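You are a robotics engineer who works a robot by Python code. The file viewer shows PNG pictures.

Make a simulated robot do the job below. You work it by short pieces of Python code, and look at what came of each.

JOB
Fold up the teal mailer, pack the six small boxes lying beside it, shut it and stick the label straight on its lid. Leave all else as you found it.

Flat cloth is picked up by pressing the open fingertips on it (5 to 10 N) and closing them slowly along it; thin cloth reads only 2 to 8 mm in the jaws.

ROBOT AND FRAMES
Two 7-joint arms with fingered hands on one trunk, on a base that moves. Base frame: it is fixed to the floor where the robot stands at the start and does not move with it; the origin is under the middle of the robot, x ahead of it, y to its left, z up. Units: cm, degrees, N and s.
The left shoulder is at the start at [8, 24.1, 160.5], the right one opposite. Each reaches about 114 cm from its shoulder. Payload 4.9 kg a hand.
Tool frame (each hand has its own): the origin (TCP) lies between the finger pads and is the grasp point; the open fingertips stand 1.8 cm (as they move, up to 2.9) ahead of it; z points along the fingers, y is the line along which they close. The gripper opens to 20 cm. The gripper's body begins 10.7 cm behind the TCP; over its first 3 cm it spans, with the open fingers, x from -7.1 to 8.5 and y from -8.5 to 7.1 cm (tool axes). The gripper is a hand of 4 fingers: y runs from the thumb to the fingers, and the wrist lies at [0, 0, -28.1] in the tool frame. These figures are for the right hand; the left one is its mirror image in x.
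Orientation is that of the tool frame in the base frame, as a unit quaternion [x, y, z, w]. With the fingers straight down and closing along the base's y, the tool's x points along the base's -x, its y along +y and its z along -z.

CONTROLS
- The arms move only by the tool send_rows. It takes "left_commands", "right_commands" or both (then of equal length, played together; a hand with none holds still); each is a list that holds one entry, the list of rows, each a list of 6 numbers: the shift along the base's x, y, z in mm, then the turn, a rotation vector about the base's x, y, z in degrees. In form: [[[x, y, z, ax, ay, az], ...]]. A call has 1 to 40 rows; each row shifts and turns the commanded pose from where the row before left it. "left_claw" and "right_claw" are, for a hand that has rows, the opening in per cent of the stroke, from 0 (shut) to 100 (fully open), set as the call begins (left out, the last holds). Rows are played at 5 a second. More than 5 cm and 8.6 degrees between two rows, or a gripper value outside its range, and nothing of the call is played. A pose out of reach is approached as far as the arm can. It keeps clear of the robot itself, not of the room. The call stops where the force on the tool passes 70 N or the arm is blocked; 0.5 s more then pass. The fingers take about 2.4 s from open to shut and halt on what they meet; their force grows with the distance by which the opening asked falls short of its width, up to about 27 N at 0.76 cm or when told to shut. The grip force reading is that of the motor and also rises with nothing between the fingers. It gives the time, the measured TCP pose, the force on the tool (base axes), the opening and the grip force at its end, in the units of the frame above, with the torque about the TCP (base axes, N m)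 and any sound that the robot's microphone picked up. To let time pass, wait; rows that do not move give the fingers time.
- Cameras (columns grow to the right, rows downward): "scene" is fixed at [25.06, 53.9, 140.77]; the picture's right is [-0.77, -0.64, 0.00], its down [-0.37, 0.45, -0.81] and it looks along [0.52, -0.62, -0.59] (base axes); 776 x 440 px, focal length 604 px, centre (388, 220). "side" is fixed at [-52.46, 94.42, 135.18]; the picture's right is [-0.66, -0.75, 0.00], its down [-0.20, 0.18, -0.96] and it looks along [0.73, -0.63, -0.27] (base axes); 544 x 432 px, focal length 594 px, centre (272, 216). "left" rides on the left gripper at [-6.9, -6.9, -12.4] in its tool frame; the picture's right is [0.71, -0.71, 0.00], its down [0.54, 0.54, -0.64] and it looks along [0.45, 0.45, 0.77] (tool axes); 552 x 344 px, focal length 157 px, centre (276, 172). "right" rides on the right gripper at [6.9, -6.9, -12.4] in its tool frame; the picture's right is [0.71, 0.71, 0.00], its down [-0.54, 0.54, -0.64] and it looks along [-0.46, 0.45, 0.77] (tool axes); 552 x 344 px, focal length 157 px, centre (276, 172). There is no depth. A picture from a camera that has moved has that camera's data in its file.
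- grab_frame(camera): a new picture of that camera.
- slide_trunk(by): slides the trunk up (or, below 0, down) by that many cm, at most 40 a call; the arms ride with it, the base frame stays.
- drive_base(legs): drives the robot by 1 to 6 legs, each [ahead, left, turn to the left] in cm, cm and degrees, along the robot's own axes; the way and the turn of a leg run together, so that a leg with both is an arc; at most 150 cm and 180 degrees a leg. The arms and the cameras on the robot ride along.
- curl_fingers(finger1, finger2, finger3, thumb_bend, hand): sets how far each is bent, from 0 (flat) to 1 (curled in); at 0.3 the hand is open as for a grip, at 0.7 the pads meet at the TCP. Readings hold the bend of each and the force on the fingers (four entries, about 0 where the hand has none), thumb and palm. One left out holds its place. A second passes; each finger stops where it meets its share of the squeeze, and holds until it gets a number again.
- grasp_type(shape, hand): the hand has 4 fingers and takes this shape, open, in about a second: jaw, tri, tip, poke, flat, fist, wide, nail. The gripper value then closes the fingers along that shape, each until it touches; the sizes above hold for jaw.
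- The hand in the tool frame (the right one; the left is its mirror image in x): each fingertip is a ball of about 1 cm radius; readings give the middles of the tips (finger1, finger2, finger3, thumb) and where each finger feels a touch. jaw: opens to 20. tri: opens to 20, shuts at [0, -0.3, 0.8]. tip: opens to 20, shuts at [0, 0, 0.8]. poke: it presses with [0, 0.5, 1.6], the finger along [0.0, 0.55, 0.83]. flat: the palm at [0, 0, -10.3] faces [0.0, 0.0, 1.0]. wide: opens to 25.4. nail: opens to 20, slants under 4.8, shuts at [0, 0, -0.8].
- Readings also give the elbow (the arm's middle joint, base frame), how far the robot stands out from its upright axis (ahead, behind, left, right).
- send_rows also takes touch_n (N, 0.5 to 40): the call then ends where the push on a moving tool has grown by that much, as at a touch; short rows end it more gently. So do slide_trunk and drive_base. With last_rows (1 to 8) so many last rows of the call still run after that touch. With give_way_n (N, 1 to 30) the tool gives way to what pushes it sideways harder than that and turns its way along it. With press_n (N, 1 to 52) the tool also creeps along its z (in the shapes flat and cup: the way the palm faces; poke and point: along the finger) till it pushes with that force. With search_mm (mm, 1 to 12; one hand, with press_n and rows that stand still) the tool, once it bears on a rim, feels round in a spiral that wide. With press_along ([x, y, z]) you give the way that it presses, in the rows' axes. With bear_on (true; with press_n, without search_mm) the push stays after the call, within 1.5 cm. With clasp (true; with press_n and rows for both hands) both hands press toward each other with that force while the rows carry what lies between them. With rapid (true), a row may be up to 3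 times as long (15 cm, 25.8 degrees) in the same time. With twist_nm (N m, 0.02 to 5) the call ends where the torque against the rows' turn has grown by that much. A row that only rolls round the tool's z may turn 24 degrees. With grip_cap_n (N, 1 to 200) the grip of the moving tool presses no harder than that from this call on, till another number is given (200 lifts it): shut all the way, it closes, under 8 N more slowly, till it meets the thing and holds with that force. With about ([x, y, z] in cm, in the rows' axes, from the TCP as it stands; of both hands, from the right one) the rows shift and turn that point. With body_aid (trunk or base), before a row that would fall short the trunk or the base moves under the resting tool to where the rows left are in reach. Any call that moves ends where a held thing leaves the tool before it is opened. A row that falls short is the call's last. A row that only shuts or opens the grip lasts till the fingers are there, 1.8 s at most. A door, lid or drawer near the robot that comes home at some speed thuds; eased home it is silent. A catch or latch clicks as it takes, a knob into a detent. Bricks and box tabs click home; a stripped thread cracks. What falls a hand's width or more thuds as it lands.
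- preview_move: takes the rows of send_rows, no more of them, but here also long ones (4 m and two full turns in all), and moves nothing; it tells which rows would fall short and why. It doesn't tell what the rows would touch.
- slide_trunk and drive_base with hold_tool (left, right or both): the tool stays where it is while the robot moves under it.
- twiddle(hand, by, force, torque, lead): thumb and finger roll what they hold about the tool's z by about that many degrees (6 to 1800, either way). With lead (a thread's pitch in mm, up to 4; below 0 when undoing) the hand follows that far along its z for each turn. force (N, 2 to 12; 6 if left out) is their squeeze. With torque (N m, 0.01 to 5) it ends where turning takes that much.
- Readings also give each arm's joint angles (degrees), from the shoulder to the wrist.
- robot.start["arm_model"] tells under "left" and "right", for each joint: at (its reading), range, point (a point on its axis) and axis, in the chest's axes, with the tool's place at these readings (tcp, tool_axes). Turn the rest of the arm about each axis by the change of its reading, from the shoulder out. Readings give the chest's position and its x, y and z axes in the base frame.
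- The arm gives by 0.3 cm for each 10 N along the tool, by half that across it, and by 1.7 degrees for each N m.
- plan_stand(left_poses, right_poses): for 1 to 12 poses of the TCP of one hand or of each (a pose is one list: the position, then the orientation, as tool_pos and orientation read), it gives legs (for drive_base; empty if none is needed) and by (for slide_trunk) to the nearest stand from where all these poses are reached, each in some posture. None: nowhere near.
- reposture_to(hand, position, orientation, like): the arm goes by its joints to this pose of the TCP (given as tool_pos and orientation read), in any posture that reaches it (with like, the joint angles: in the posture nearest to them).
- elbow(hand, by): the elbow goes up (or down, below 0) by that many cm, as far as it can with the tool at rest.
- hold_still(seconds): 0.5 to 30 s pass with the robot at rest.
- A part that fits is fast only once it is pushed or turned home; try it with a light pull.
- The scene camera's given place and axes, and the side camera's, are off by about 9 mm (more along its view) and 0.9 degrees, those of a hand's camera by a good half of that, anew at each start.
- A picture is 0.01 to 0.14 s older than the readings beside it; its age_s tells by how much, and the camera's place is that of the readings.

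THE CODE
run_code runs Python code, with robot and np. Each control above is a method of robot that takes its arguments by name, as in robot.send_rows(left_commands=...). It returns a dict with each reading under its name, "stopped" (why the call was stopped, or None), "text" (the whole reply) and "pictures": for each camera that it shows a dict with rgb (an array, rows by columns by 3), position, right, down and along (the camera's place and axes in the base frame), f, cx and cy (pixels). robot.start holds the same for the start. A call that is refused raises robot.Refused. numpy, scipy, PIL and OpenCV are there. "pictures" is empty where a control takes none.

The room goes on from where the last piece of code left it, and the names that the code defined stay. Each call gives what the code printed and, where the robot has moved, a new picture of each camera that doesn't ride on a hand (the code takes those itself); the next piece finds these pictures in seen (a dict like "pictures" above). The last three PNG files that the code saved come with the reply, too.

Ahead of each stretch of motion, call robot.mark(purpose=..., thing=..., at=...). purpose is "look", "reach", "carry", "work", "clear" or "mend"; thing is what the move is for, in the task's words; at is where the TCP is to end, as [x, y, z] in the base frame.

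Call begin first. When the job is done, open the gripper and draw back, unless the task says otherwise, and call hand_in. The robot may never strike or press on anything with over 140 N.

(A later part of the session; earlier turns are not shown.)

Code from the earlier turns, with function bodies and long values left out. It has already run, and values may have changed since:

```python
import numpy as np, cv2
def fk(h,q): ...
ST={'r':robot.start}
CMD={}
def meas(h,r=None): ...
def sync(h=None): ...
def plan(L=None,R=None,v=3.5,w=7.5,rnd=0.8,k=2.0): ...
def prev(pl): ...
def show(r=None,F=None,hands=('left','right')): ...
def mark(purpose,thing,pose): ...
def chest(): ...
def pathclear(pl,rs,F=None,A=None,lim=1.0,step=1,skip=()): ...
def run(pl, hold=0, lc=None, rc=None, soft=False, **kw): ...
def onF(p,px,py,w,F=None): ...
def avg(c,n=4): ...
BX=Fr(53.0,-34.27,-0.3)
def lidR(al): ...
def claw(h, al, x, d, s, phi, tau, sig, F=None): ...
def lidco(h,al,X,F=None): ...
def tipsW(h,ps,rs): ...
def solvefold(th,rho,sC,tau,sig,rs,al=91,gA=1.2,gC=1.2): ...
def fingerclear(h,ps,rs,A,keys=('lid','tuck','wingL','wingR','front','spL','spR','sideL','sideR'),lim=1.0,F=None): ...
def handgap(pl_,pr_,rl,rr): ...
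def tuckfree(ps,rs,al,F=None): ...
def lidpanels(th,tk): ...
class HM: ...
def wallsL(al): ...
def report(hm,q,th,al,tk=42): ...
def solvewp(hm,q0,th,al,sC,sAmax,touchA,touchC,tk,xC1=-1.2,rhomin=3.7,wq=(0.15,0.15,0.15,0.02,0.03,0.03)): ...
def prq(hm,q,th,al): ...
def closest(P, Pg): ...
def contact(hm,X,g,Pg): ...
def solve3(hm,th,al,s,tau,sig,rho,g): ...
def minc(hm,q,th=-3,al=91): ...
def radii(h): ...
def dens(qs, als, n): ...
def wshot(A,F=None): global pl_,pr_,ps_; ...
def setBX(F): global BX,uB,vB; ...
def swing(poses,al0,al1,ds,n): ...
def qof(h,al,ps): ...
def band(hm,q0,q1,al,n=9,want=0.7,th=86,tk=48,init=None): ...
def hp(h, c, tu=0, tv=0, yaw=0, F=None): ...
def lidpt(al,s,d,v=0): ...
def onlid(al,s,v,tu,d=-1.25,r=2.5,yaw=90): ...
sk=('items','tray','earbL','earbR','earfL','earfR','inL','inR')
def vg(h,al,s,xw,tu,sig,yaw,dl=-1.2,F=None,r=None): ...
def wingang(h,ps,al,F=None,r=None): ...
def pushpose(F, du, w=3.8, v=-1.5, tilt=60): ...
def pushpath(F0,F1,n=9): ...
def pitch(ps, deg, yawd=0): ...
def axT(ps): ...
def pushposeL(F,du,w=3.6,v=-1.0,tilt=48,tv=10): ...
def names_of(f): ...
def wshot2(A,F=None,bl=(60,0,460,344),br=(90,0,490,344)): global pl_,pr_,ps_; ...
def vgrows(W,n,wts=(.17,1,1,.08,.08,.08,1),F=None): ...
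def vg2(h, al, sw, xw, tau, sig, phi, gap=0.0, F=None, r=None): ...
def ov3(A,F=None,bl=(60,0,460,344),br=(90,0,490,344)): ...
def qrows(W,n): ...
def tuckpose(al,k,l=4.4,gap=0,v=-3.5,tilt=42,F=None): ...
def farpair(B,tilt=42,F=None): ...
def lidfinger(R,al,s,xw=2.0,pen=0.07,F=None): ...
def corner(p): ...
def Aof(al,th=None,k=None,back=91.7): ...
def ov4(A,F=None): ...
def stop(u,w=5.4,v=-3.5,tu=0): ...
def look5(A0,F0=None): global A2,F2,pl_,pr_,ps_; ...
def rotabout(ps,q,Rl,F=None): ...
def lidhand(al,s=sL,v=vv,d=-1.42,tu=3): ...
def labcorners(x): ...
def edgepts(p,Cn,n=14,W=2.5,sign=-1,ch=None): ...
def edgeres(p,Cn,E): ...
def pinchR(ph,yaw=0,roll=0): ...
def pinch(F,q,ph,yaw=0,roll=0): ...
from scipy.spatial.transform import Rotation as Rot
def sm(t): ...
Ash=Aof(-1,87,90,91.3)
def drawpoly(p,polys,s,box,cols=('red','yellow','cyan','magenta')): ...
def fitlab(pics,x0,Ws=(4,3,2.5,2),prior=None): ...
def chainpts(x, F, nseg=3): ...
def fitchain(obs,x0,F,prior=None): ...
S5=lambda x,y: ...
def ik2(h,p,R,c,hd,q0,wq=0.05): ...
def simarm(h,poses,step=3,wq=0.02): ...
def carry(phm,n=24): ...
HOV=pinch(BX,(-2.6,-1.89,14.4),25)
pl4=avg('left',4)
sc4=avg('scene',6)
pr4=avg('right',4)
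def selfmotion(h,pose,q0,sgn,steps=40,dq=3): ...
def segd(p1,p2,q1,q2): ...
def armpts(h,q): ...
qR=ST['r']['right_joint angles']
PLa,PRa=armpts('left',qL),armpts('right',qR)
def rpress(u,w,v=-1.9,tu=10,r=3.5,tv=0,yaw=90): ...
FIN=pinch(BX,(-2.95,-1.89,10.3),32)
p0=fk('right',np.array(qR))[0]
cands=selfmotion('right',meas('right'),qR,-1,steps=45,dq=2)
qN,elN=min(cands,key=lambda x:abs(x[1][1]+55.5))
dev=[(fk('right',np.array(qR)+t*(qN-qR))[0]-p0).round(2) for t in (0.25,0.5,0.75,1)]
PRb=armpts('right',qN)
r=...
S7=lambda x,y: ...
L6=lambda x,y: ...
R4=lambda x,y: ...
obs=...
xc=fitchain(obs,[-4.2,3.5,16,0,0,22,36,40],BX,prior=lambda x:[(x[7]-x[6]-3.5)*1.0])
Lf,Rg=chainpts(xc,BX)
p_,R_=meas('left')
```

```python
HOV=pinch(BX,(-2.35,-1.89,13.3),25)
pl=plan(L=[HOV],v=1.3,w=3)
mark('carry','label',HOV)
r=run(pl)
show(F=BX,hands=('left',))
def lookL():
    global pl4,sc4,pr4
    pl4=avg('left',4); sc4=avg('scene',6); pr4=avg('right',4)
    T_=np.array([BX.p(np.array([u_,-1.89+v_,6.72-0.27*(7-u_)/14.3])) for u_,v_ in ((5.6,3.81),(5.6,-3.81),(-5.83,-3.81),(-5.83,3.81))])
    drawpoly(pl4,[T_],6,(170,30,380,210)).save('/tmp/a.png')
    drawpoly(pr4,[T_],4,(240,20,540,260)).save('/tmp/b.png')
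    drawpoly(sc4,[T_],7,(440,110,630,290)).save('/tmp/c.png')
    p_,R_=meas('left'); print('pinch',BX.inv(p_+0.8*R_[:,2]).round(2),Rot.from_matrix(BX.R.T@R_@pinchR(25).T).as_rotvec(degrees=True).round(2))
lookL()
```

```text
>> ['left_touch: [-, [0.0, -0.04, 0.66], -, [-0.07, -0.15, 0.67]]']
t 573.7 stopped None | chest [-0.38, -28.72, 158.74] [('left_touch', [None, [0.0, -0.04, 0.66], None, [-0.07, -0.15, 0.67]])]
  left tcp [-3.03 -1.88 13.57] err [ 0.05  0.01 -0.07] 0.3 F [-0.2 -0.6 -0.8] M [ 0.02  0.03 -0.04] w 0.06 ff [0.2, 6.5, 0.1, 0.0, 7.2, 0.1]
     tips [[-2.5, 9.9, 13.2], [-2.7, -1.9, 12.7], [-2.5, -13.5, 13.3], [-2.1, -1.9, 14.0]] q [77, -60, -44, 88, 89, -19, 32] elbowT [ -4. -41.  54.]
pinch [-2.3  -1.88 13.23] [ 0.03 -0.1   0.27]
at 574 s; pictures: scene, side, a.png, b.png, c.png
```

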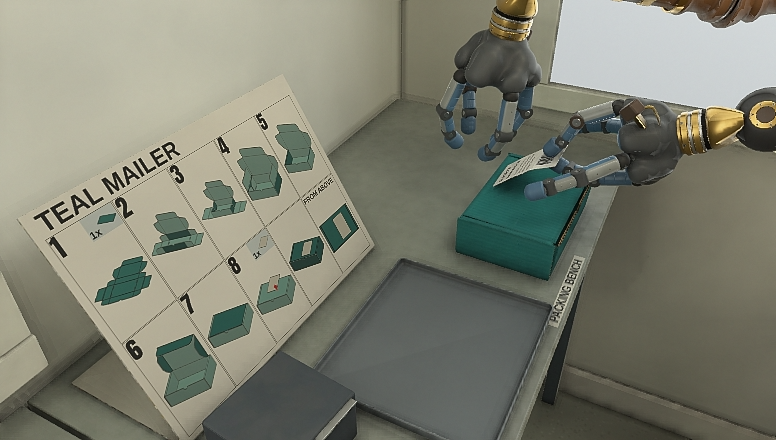

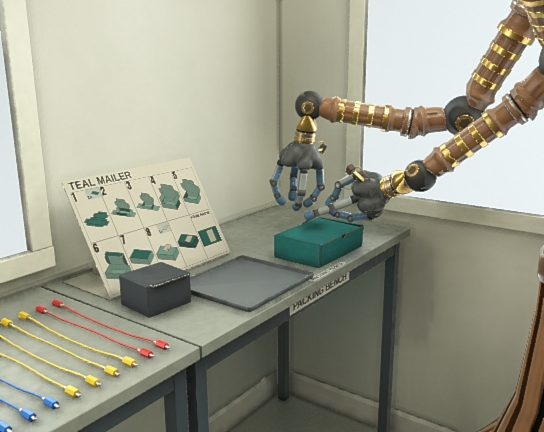

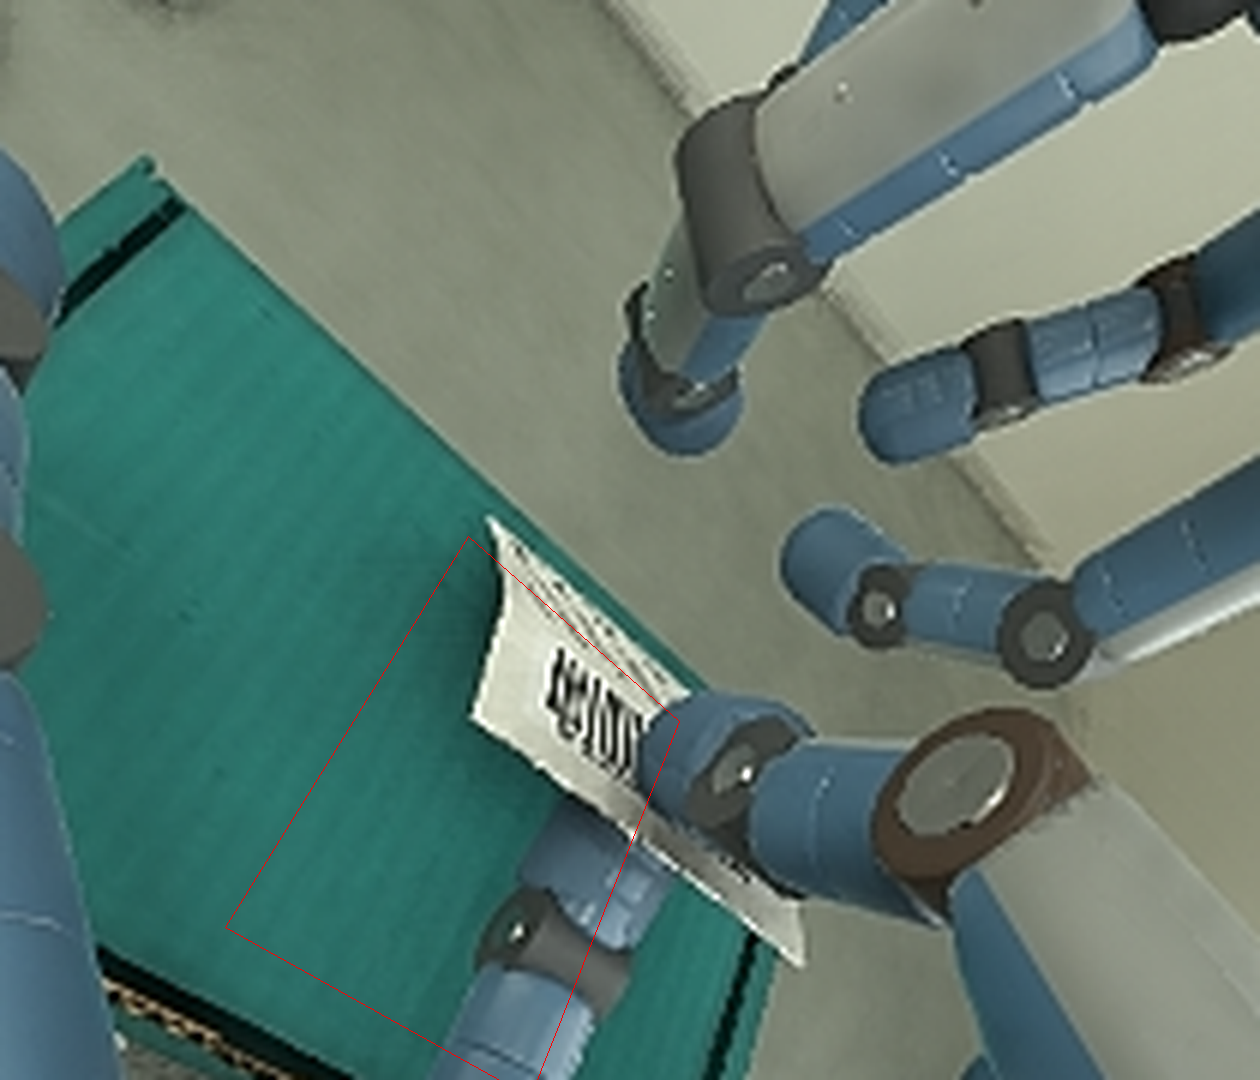

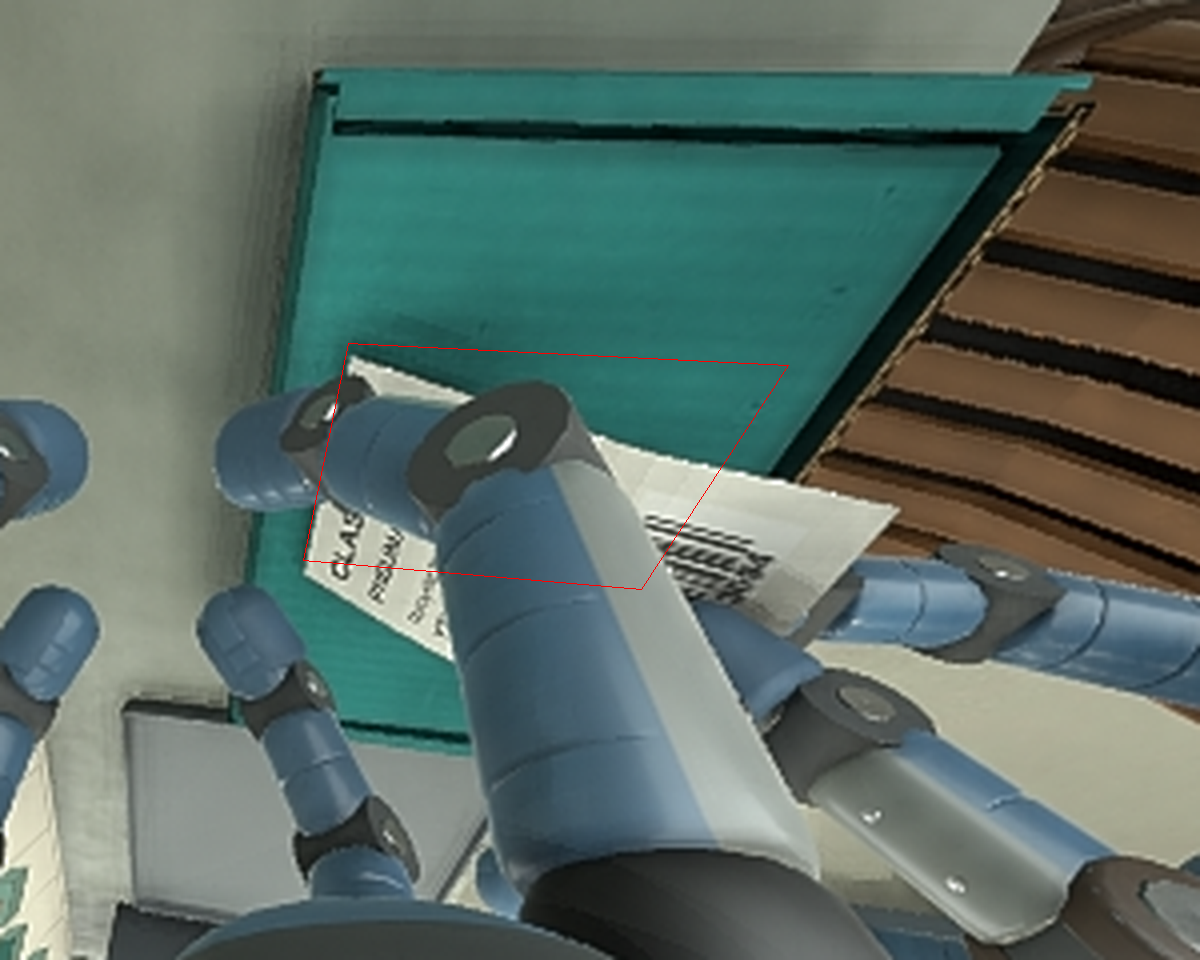

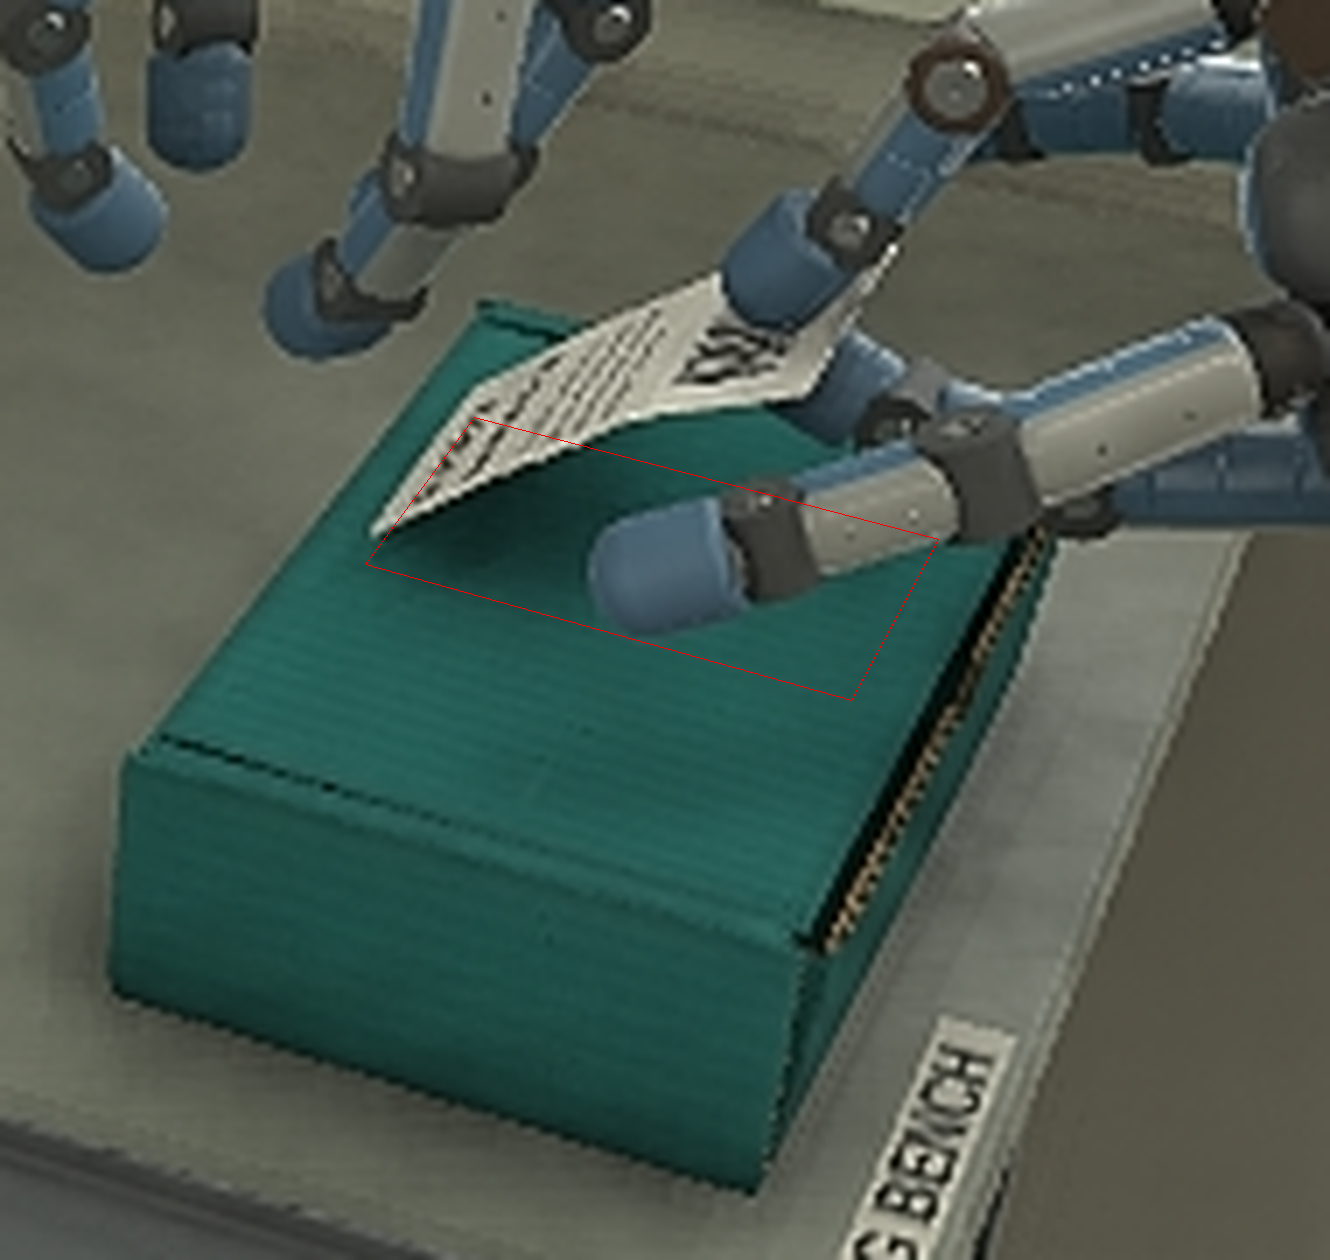

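```python
v0=-1.89
Ls=[pinch(BX,(u_,v0,w_),ph_) for u_,w_,ph_ in ((-2.36,12.95,25),(-2.38,12.5,25),(-2.47,12.1,25.3),(-2.75,11.65,26),(-3.05,11.2,27.2),(-3.3,10.8,28.6),(-3.46,10.5,29.6),(-3.52,10.38,30))]
Rh=rpress(4.75,9.6,v0,tu=0)
Rs=plan(R=[Rh],v=0.8,w=2)['right']; print(len(Rs))
from scipy.spatial.transform import Slerp
def interp(p0_,p1_,ts):
    sl=Slerp([0,1],Rot.from_matrix([p0_[1],p1_[1]])); return [(p0_[0]+(p1_[0]-p0_[0])*t,sl(t).as_matrix()) for t in ts]
Rs=interp(CMD['right'],Rh,[sm(t) for t in np.linspace(0,1,9)[1:]])
pl={'left':Ls,'right':Rs}
pathclear(pl,{'left':[11.7,0.8,11.7,0.8],'right':[3.5]*4},BX,Ash,lim=2,step=7,skip=sk)
Rp=rpress(4.75,7.7,v0,tu=0)
pathclear({'left':[Ls[-1]],'right':[Rp]},{'left':[11.7,1.6,11.7,1.6],'right':[3.5]*4},BX,Ash,lim=3,skip=sk)
prev({'left':Ls+[Ls[-1]]*3,'right':Rs+interp(Rh,Rp,(0.4,0.8,1))})
```

```text
8
7 l {'lid': (1.0, 'f2mid'), 'tuck': (1.0, 'f2mid'), 'front': (0.7, 'f2mid')}
7 r {'lid': (1.9, 'f2tip')}
0 l {'lid': (0.7, 'f2mid'), 'tuck': (0.7, 'f2mid'), 'wingL': (2.9, 'f1tip'), 'front': (0.4, 'f2mid'), 'sideL': (3.0, 'f1tip'), 'spL': (2.7, 'f1tip'), 'otherhand': (4.5, 'thmid')}
0 r {'back': (1.6, 'thtip'), 'lid': (0.0, 'f2tip'), 'otherhand': (4.5, 'body')}
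preview 11 rows: every row is in reach
left fingertips at the last pose, as now bent (base frame): [[55.2, -14.8, 90.4], [57.4, -26.4, 89.8], [59.9, -37.7, 90.3], [58.1, -26.2, 91.1]]
right fingertips at the last pose, as now bent (base frame): [[66.2, -27.1, 87.7], [65.3, -22.3, 87.7], [70.1, -21.3, 87.7], [71.0, -26.1, 87.7]]
at 574 s; pictures: scene, side
```

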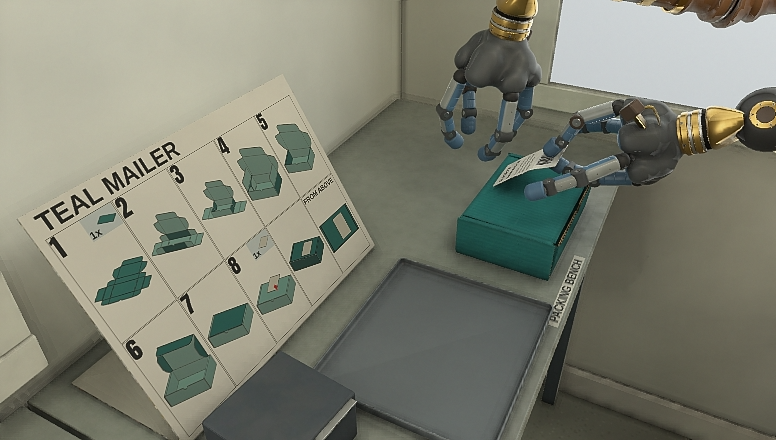

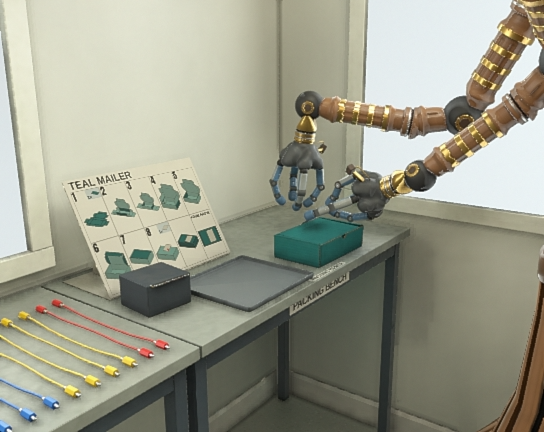

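```python
Ls=[pinch(BX,(u_,v0,w_),ph_) for u_,w_,ph_ in ((-2.36,12.95,25),(-2.38,12.5,25),(-2.47,12.1,25.4),(-2.75,11.65,26.5),(-3.05,11.2,28),(-3.28,10.85,29.8),(-3.42,10.58,31.3),(-3.47,10.45,32))]
mark('carry','label',Ls[-1])
r=run({'left':Ls,'right':Rs})
show(F=BX)
lookL()
```

```text
>> ['left_touch: [-, [-0.03, -0.05, 0.75], -, [0.05, -0.23, 0.7]]']
t 575.8 stopped None | chest [-0.37, -28.72, 158.7] [('left_touch', [None, [-0.03, -0.05, 0.75], None, [0.05, -0.23, 0.7]])]
  left tcp [-4.11 -1.85 10.85] err [ 0.03  0.04 -0.02] 0.4 F [ 0.6 -0.  -0.7] M [-0.01 -0.03 -0.03] w 0.06 ff [0.1, 6.2, 0.0, 0.0, 7.3, 0.1]
     tips [[-3.6, 9.9, 10.5], [-3.9, -1.9, 10.0], [-3.6, -13.5, 10.5], [-3.1, -1.9, 11.2]] q [78, -61, -44, 88, 68, -14, 51] elbowT [ -3. -41.  54.]
  right tcp [ 7.22 -1.86 10.4 ] err [-0.    0.03  0.  ] 0.2 F [-0.4 -0.5 -0.9] M [ 0.02  0.01 -0.01] w 5.06 ff [0.0, 0.1, 0.0, 0.0, 0.1, 0.1]
     tips [[4.8, -4.3, 9.6], [4.8, 0.5, 9.6], [9.7, 0.6, 9.5], [9.7, -4.3, 9.5]] q [15, 26, -42, 74, 17, -94, -108] elbowT [ 24. -55.  40.]
pinch [-3.44 -1.84 10.42] [0.15 7.37 0.2 ]
at 576 s; pictures: scene, side, a.png, b.png, c.png
```

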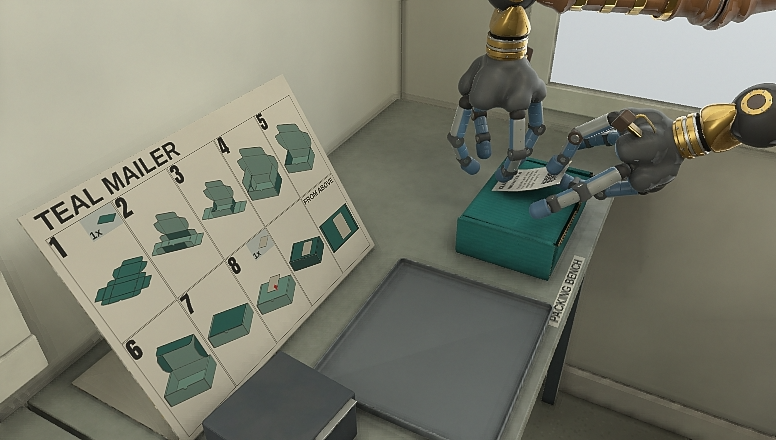

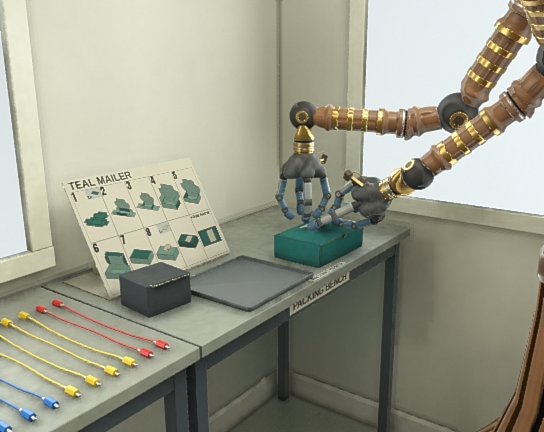

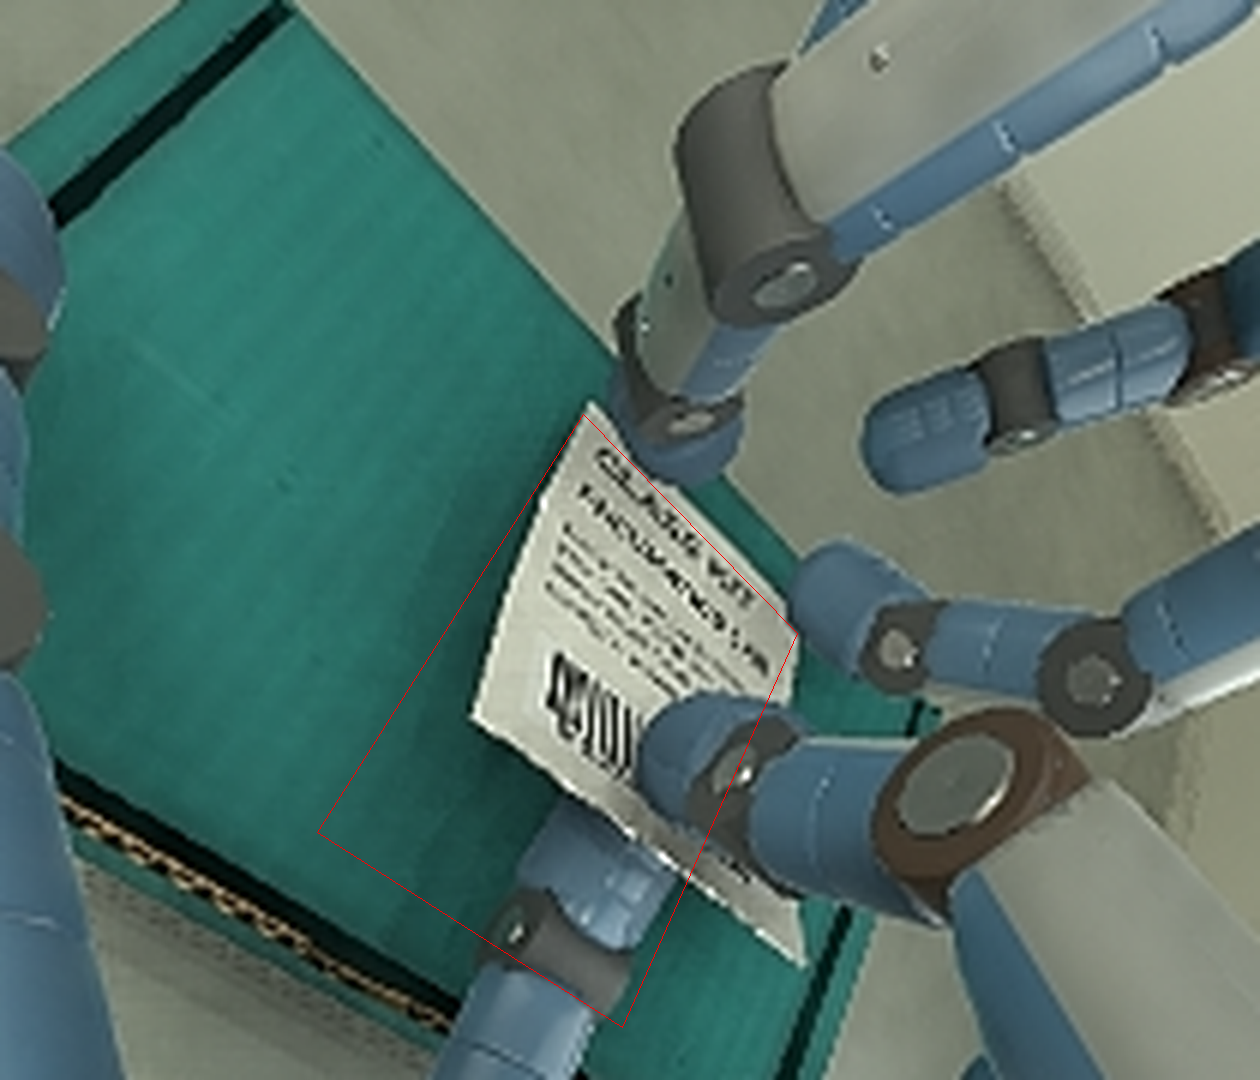

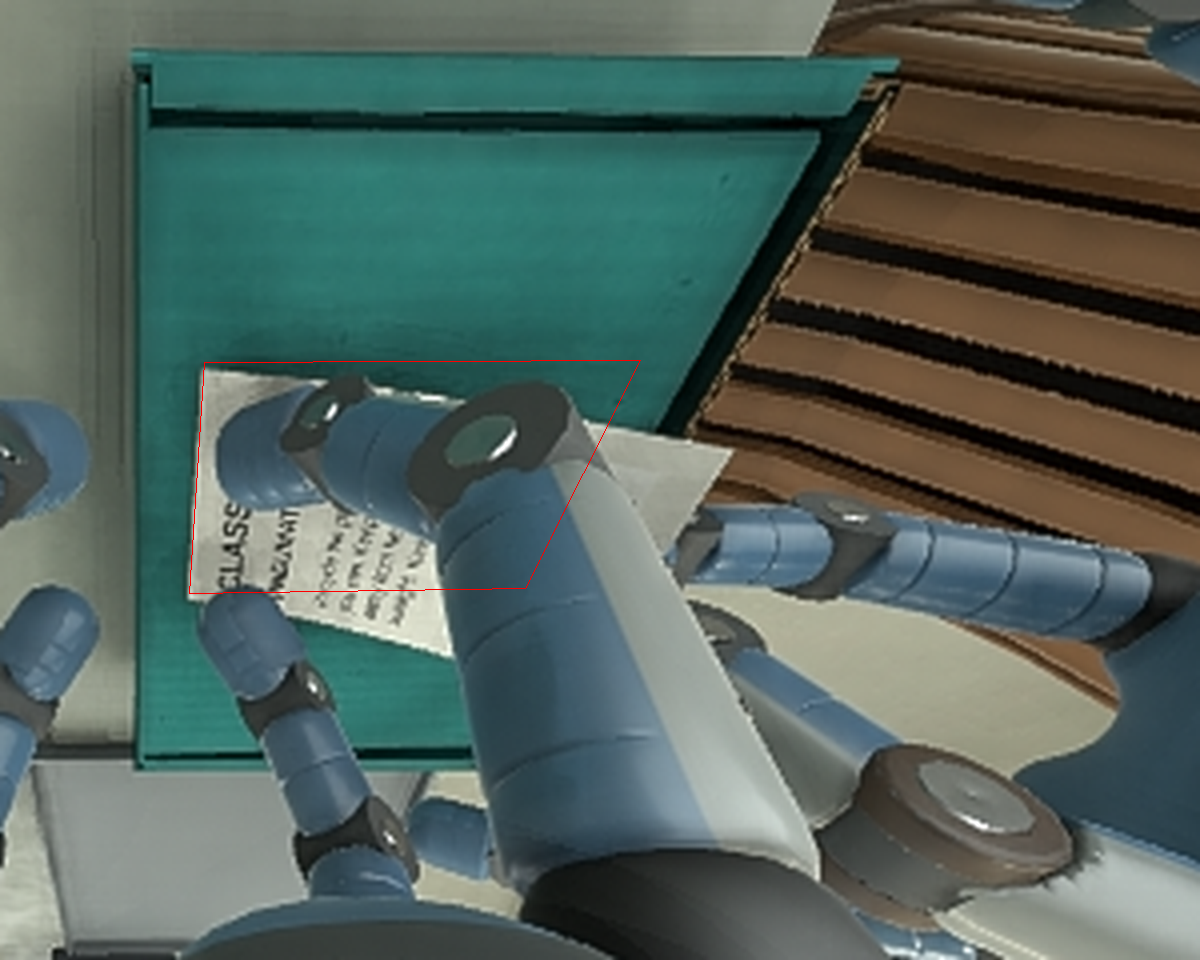

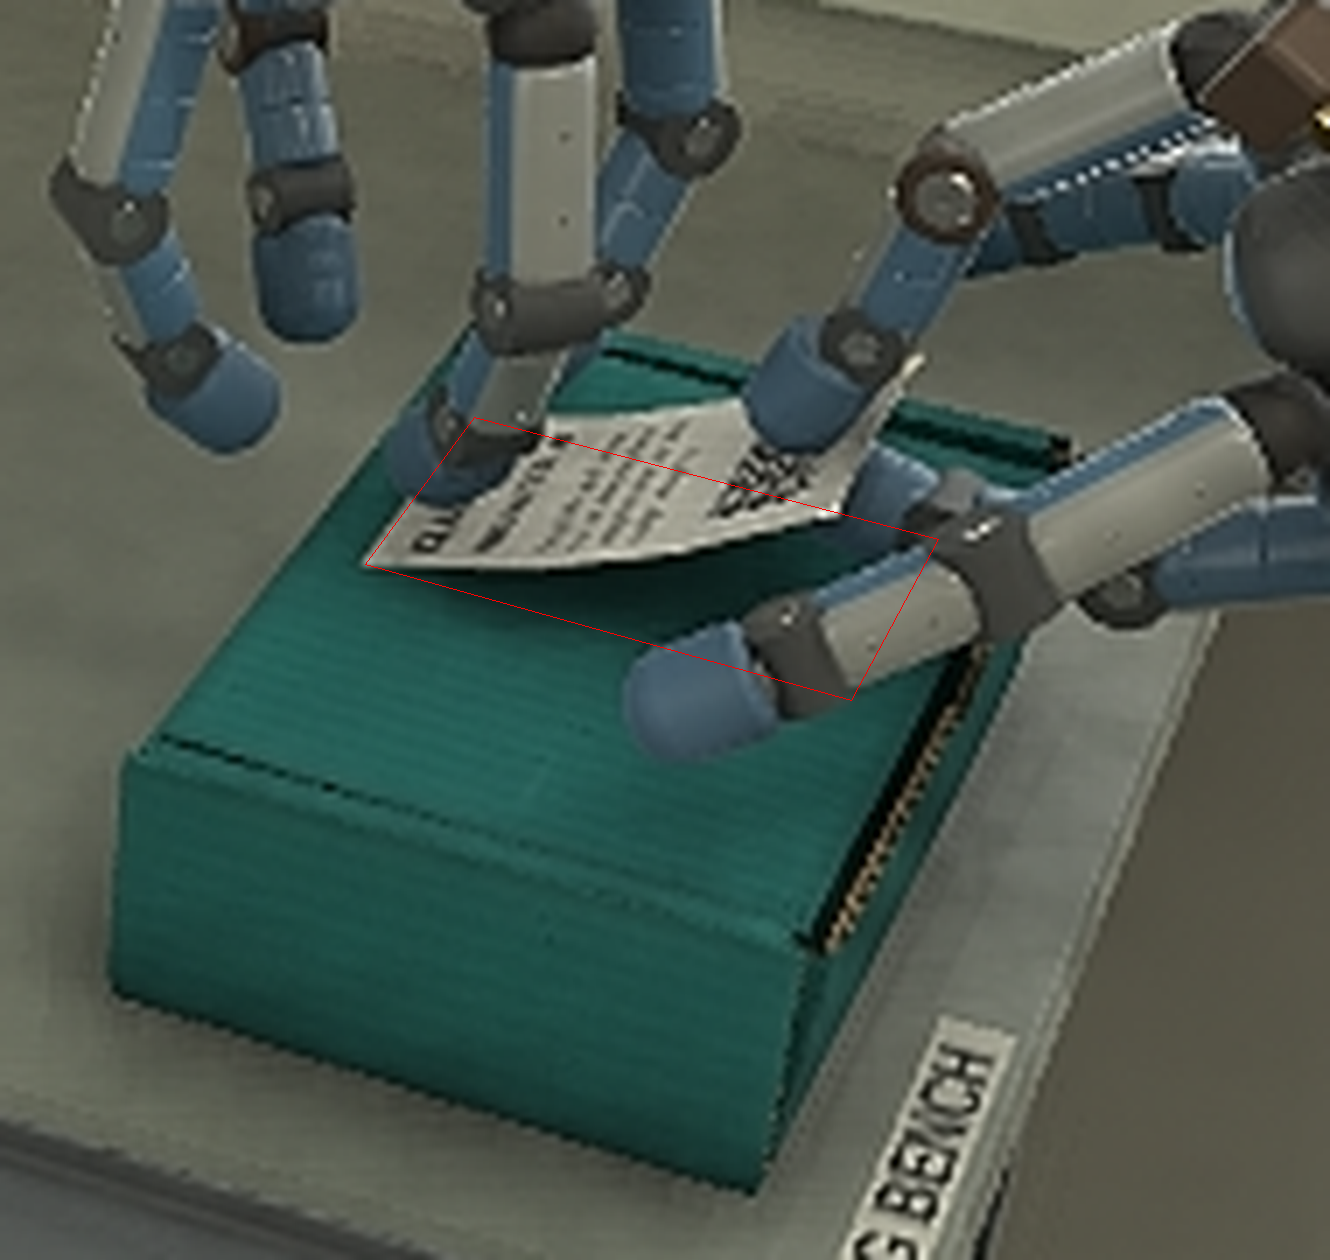

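```python
Rs=[rpress(4.75,w_,v0,tu=0) for w_ in (9.1,8.55,8.2,8.0,7.82,7.65)]
Ls=[pinch(BX,(-3.47+d_,v0,10.45),32) for d_ in (0,0,0.06,0.22,0.38,0.45)]
mark('work','label',Rs[-1])
r=run({'left':Ls,'right':Rs},hold=2,touch_n=10)
show(F=BX)
lookL()
```

```text
>> ['left_mean force: [-0.04, -0.49, -0.43]', 'left_touch: [-, [0.02, -0.07, 0.58], -, [-0.03, -0.21, 0.84]]', 'right_mean force: [-0.86, 0.14, 6.01]', 'right_touch: [[3.17, -0.62, 1.83], [-0.59, 3.29, 1.88], -, -]']
t 577.5 stopped None | chest [-0.41, -28.71, 158.83] [('left_touch', [None, [0.02, -0.07, 0.58], None, [-0.03, -0.21, 0.84]]), ('right_touch', [[3.17, -0.62, 1.83], [-0.59, 3.29, 1.88], None, None])]
  left tcp [-3.73 -1.78 10.76] err [-0.04  0.11 -0.11] 0.4 F [-0.  -0.6 -0.4] M [ 0.03  0.01 -0.03] w 0.07 ff [0.1, 7.3, 0.0, 0.0, 7.5, 0.0]
     tips [[-3.2, 10.0, 10.4], [-3.5, -1.8, 9.9], [-3.2, -13.4, 10.4], [-2.7, -1.8, 11.1]] q [77, -59, -46, 88, 66, -11, 56] elbowT [ -4. -40.  53.]
  right tcp [ 7.07 -1.76  8.72] err [-0.15  0.13  0.27] 0.2 F [-0.6  0.9  6. ] M [-0.    0.1  -0.02] w 5.1 ff [2.4, 2.7, 0.0, 0.1, 0.0, 0.1]
     tips [[4.7, -4.1, 8.0], [4.7, 0.6, 7.9], [9.5, 0.7, 7.8], [9.5, -4.2, 7.8]] q [14, 26, -42, 72, 17, -91, -108] elbowT [ 24. -54.  40.]
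pinch [-3.06 -1.78 10.33] [0.15 7.37 0.2 ]
at 578 s; pictures: scene, side, a.png, b.png, c.png
```

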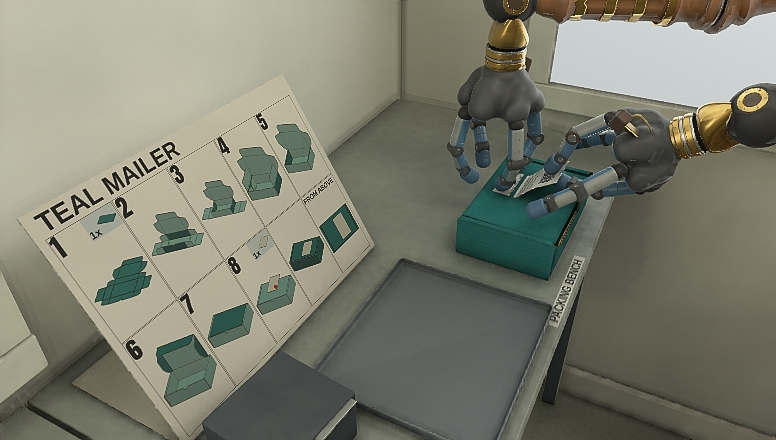

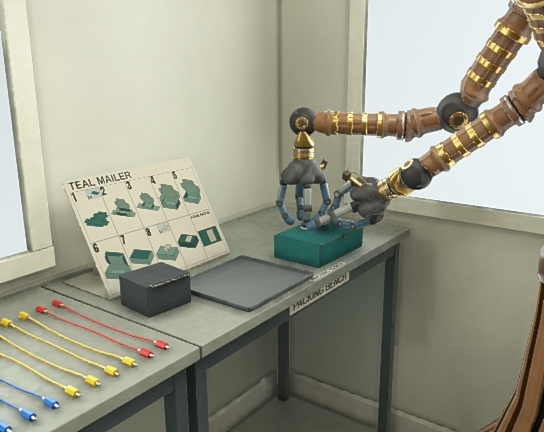

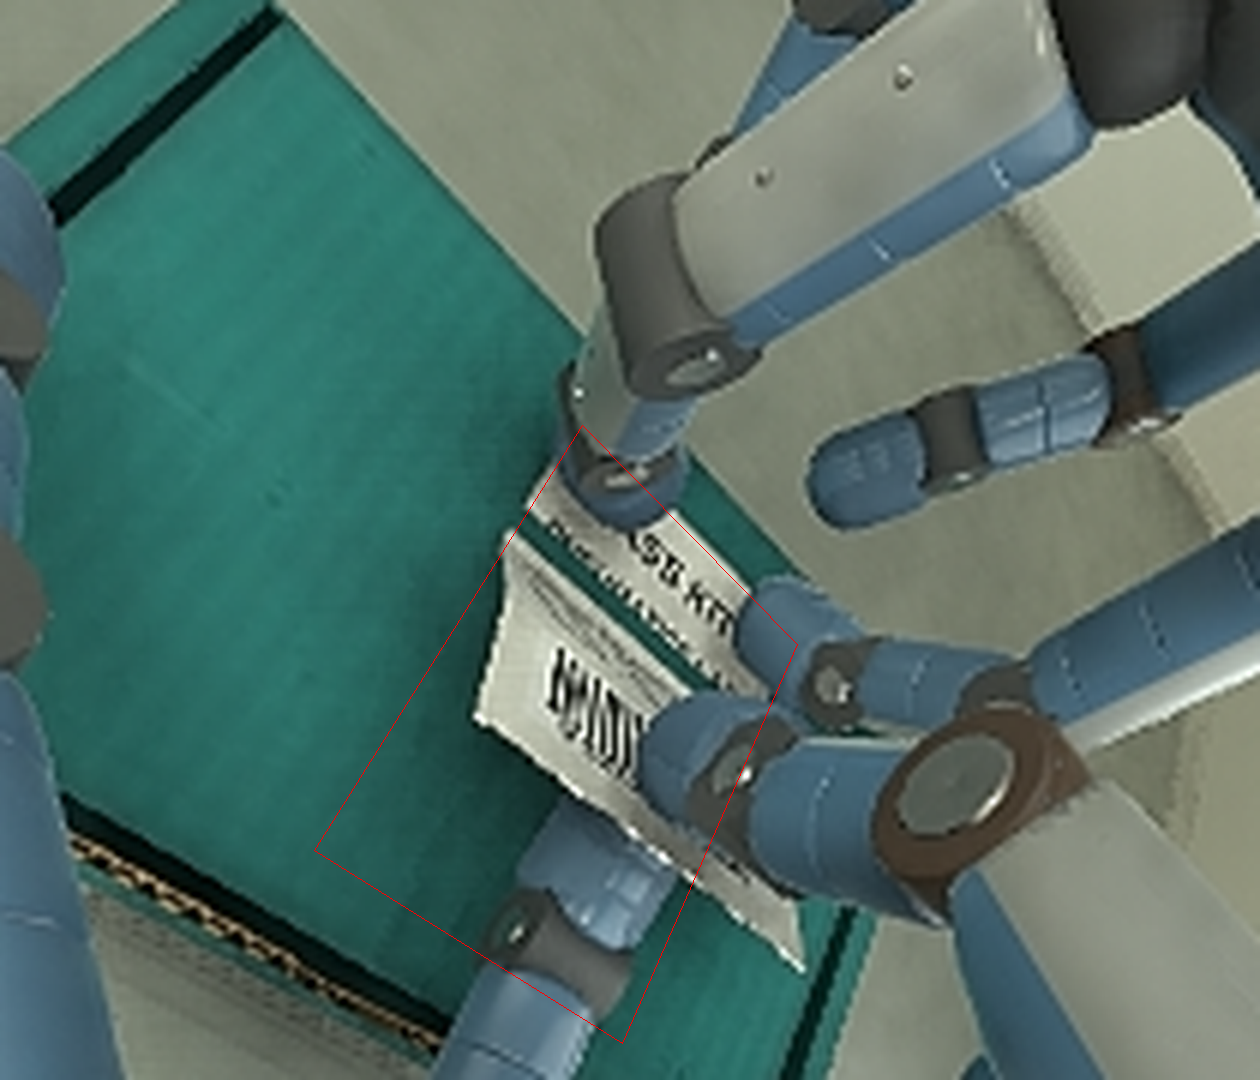

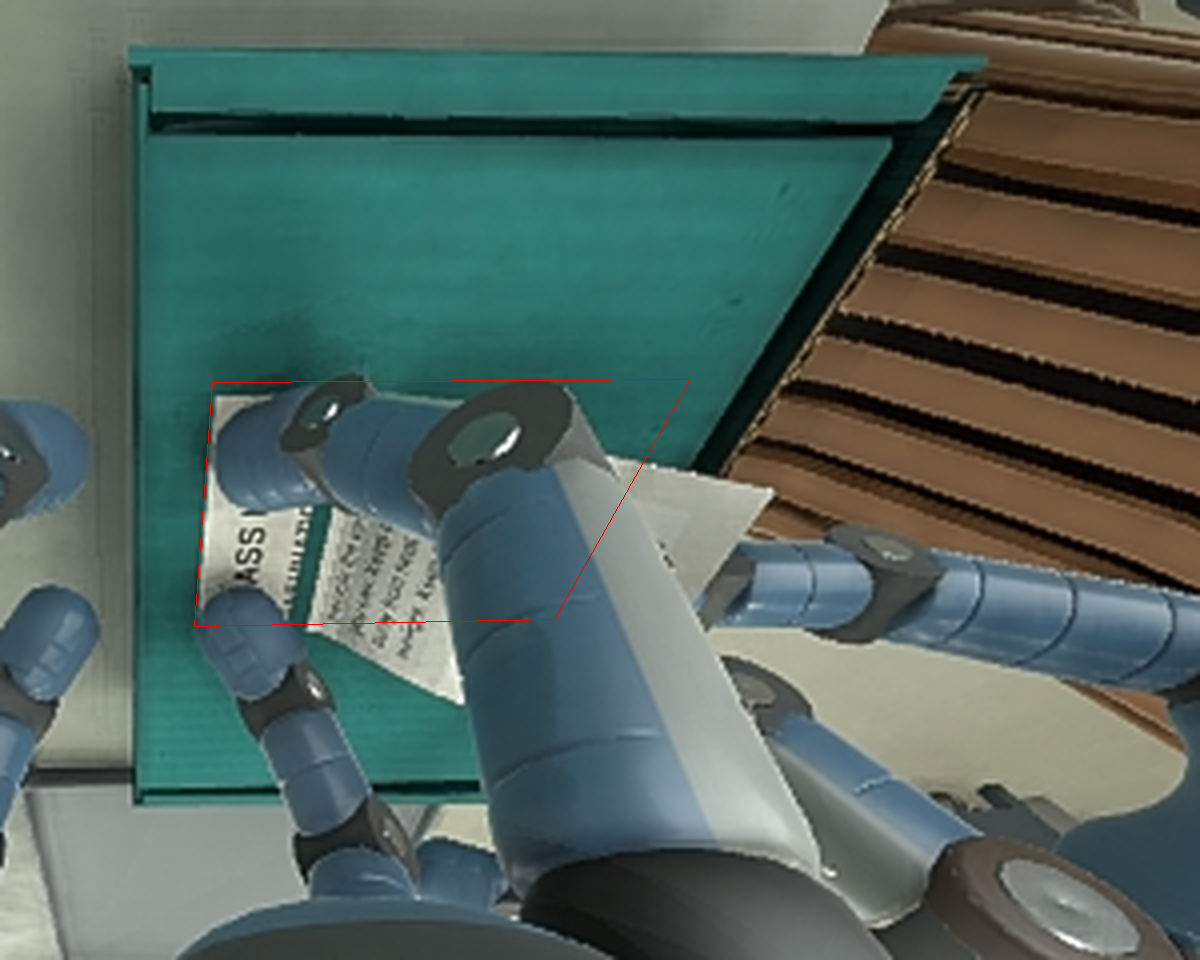

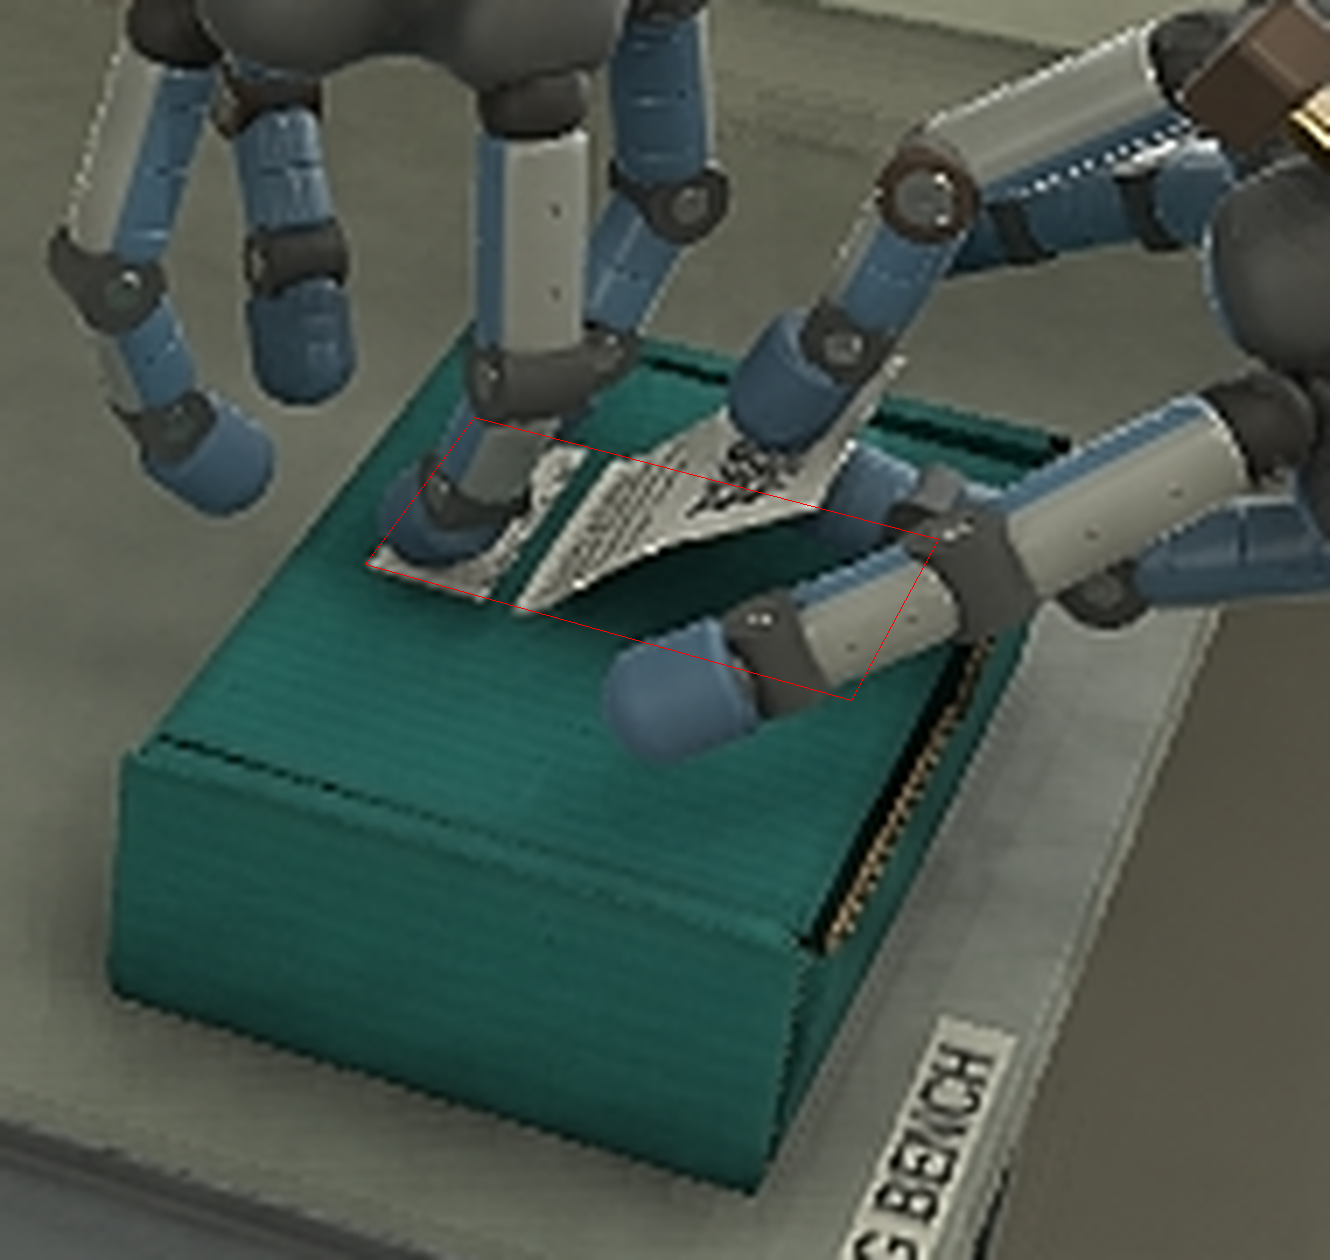

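```python
Ls=[pinch(BX,(u_,v0,w_),ph_) for u_,w_,ph_ in ((-3.02,10.45,32),(-3.05,10.5,32),(-3.4,10.52,32),(-4.0,10.55,32),(-4.8,10.55,32),(-5.7,10.55,32),(-6.8,10.6,32),(-8.2,10.7,32),(-9.8,10.9,32),(-11.3,11.2,32),(-12.3,11.4,32),(-12.7,11.5,32))]
pathclear({'left':Ls},{'left':[13,1.6,13,1.6],'right':[3.5]*4},BX,Ash,lim=0.8,skip=sk)
pv=prev({'left':Ls})
print(pv)
```

```text
0 l {'front': (0.6, 'f2mid')}
1 l {'front': (0.7, 'f2mid')}
2 l {'front': (0.7, 'f2mid')}
3 l {'front': (0.7, 'f2mid')}
preview 12 rows: left hand would fall short: row 9, 10, 11, 12 (row 9: the arm would meet the robot's body; short by 1.5 cm and 0.0 degrees; another posture of the arm reaches the last pose; with body_aid the robot looks for a place from which the rows are in reach)
left fingertips at the last pose, as now bent (base frame): [[46.3, -16.7, 91.5], [48.4, -28.2, 90.9], [50.9, -39.5, 91.5], [49.2, -28.0, 92.2]]
None
at 578 s; pictures: scene, side
```

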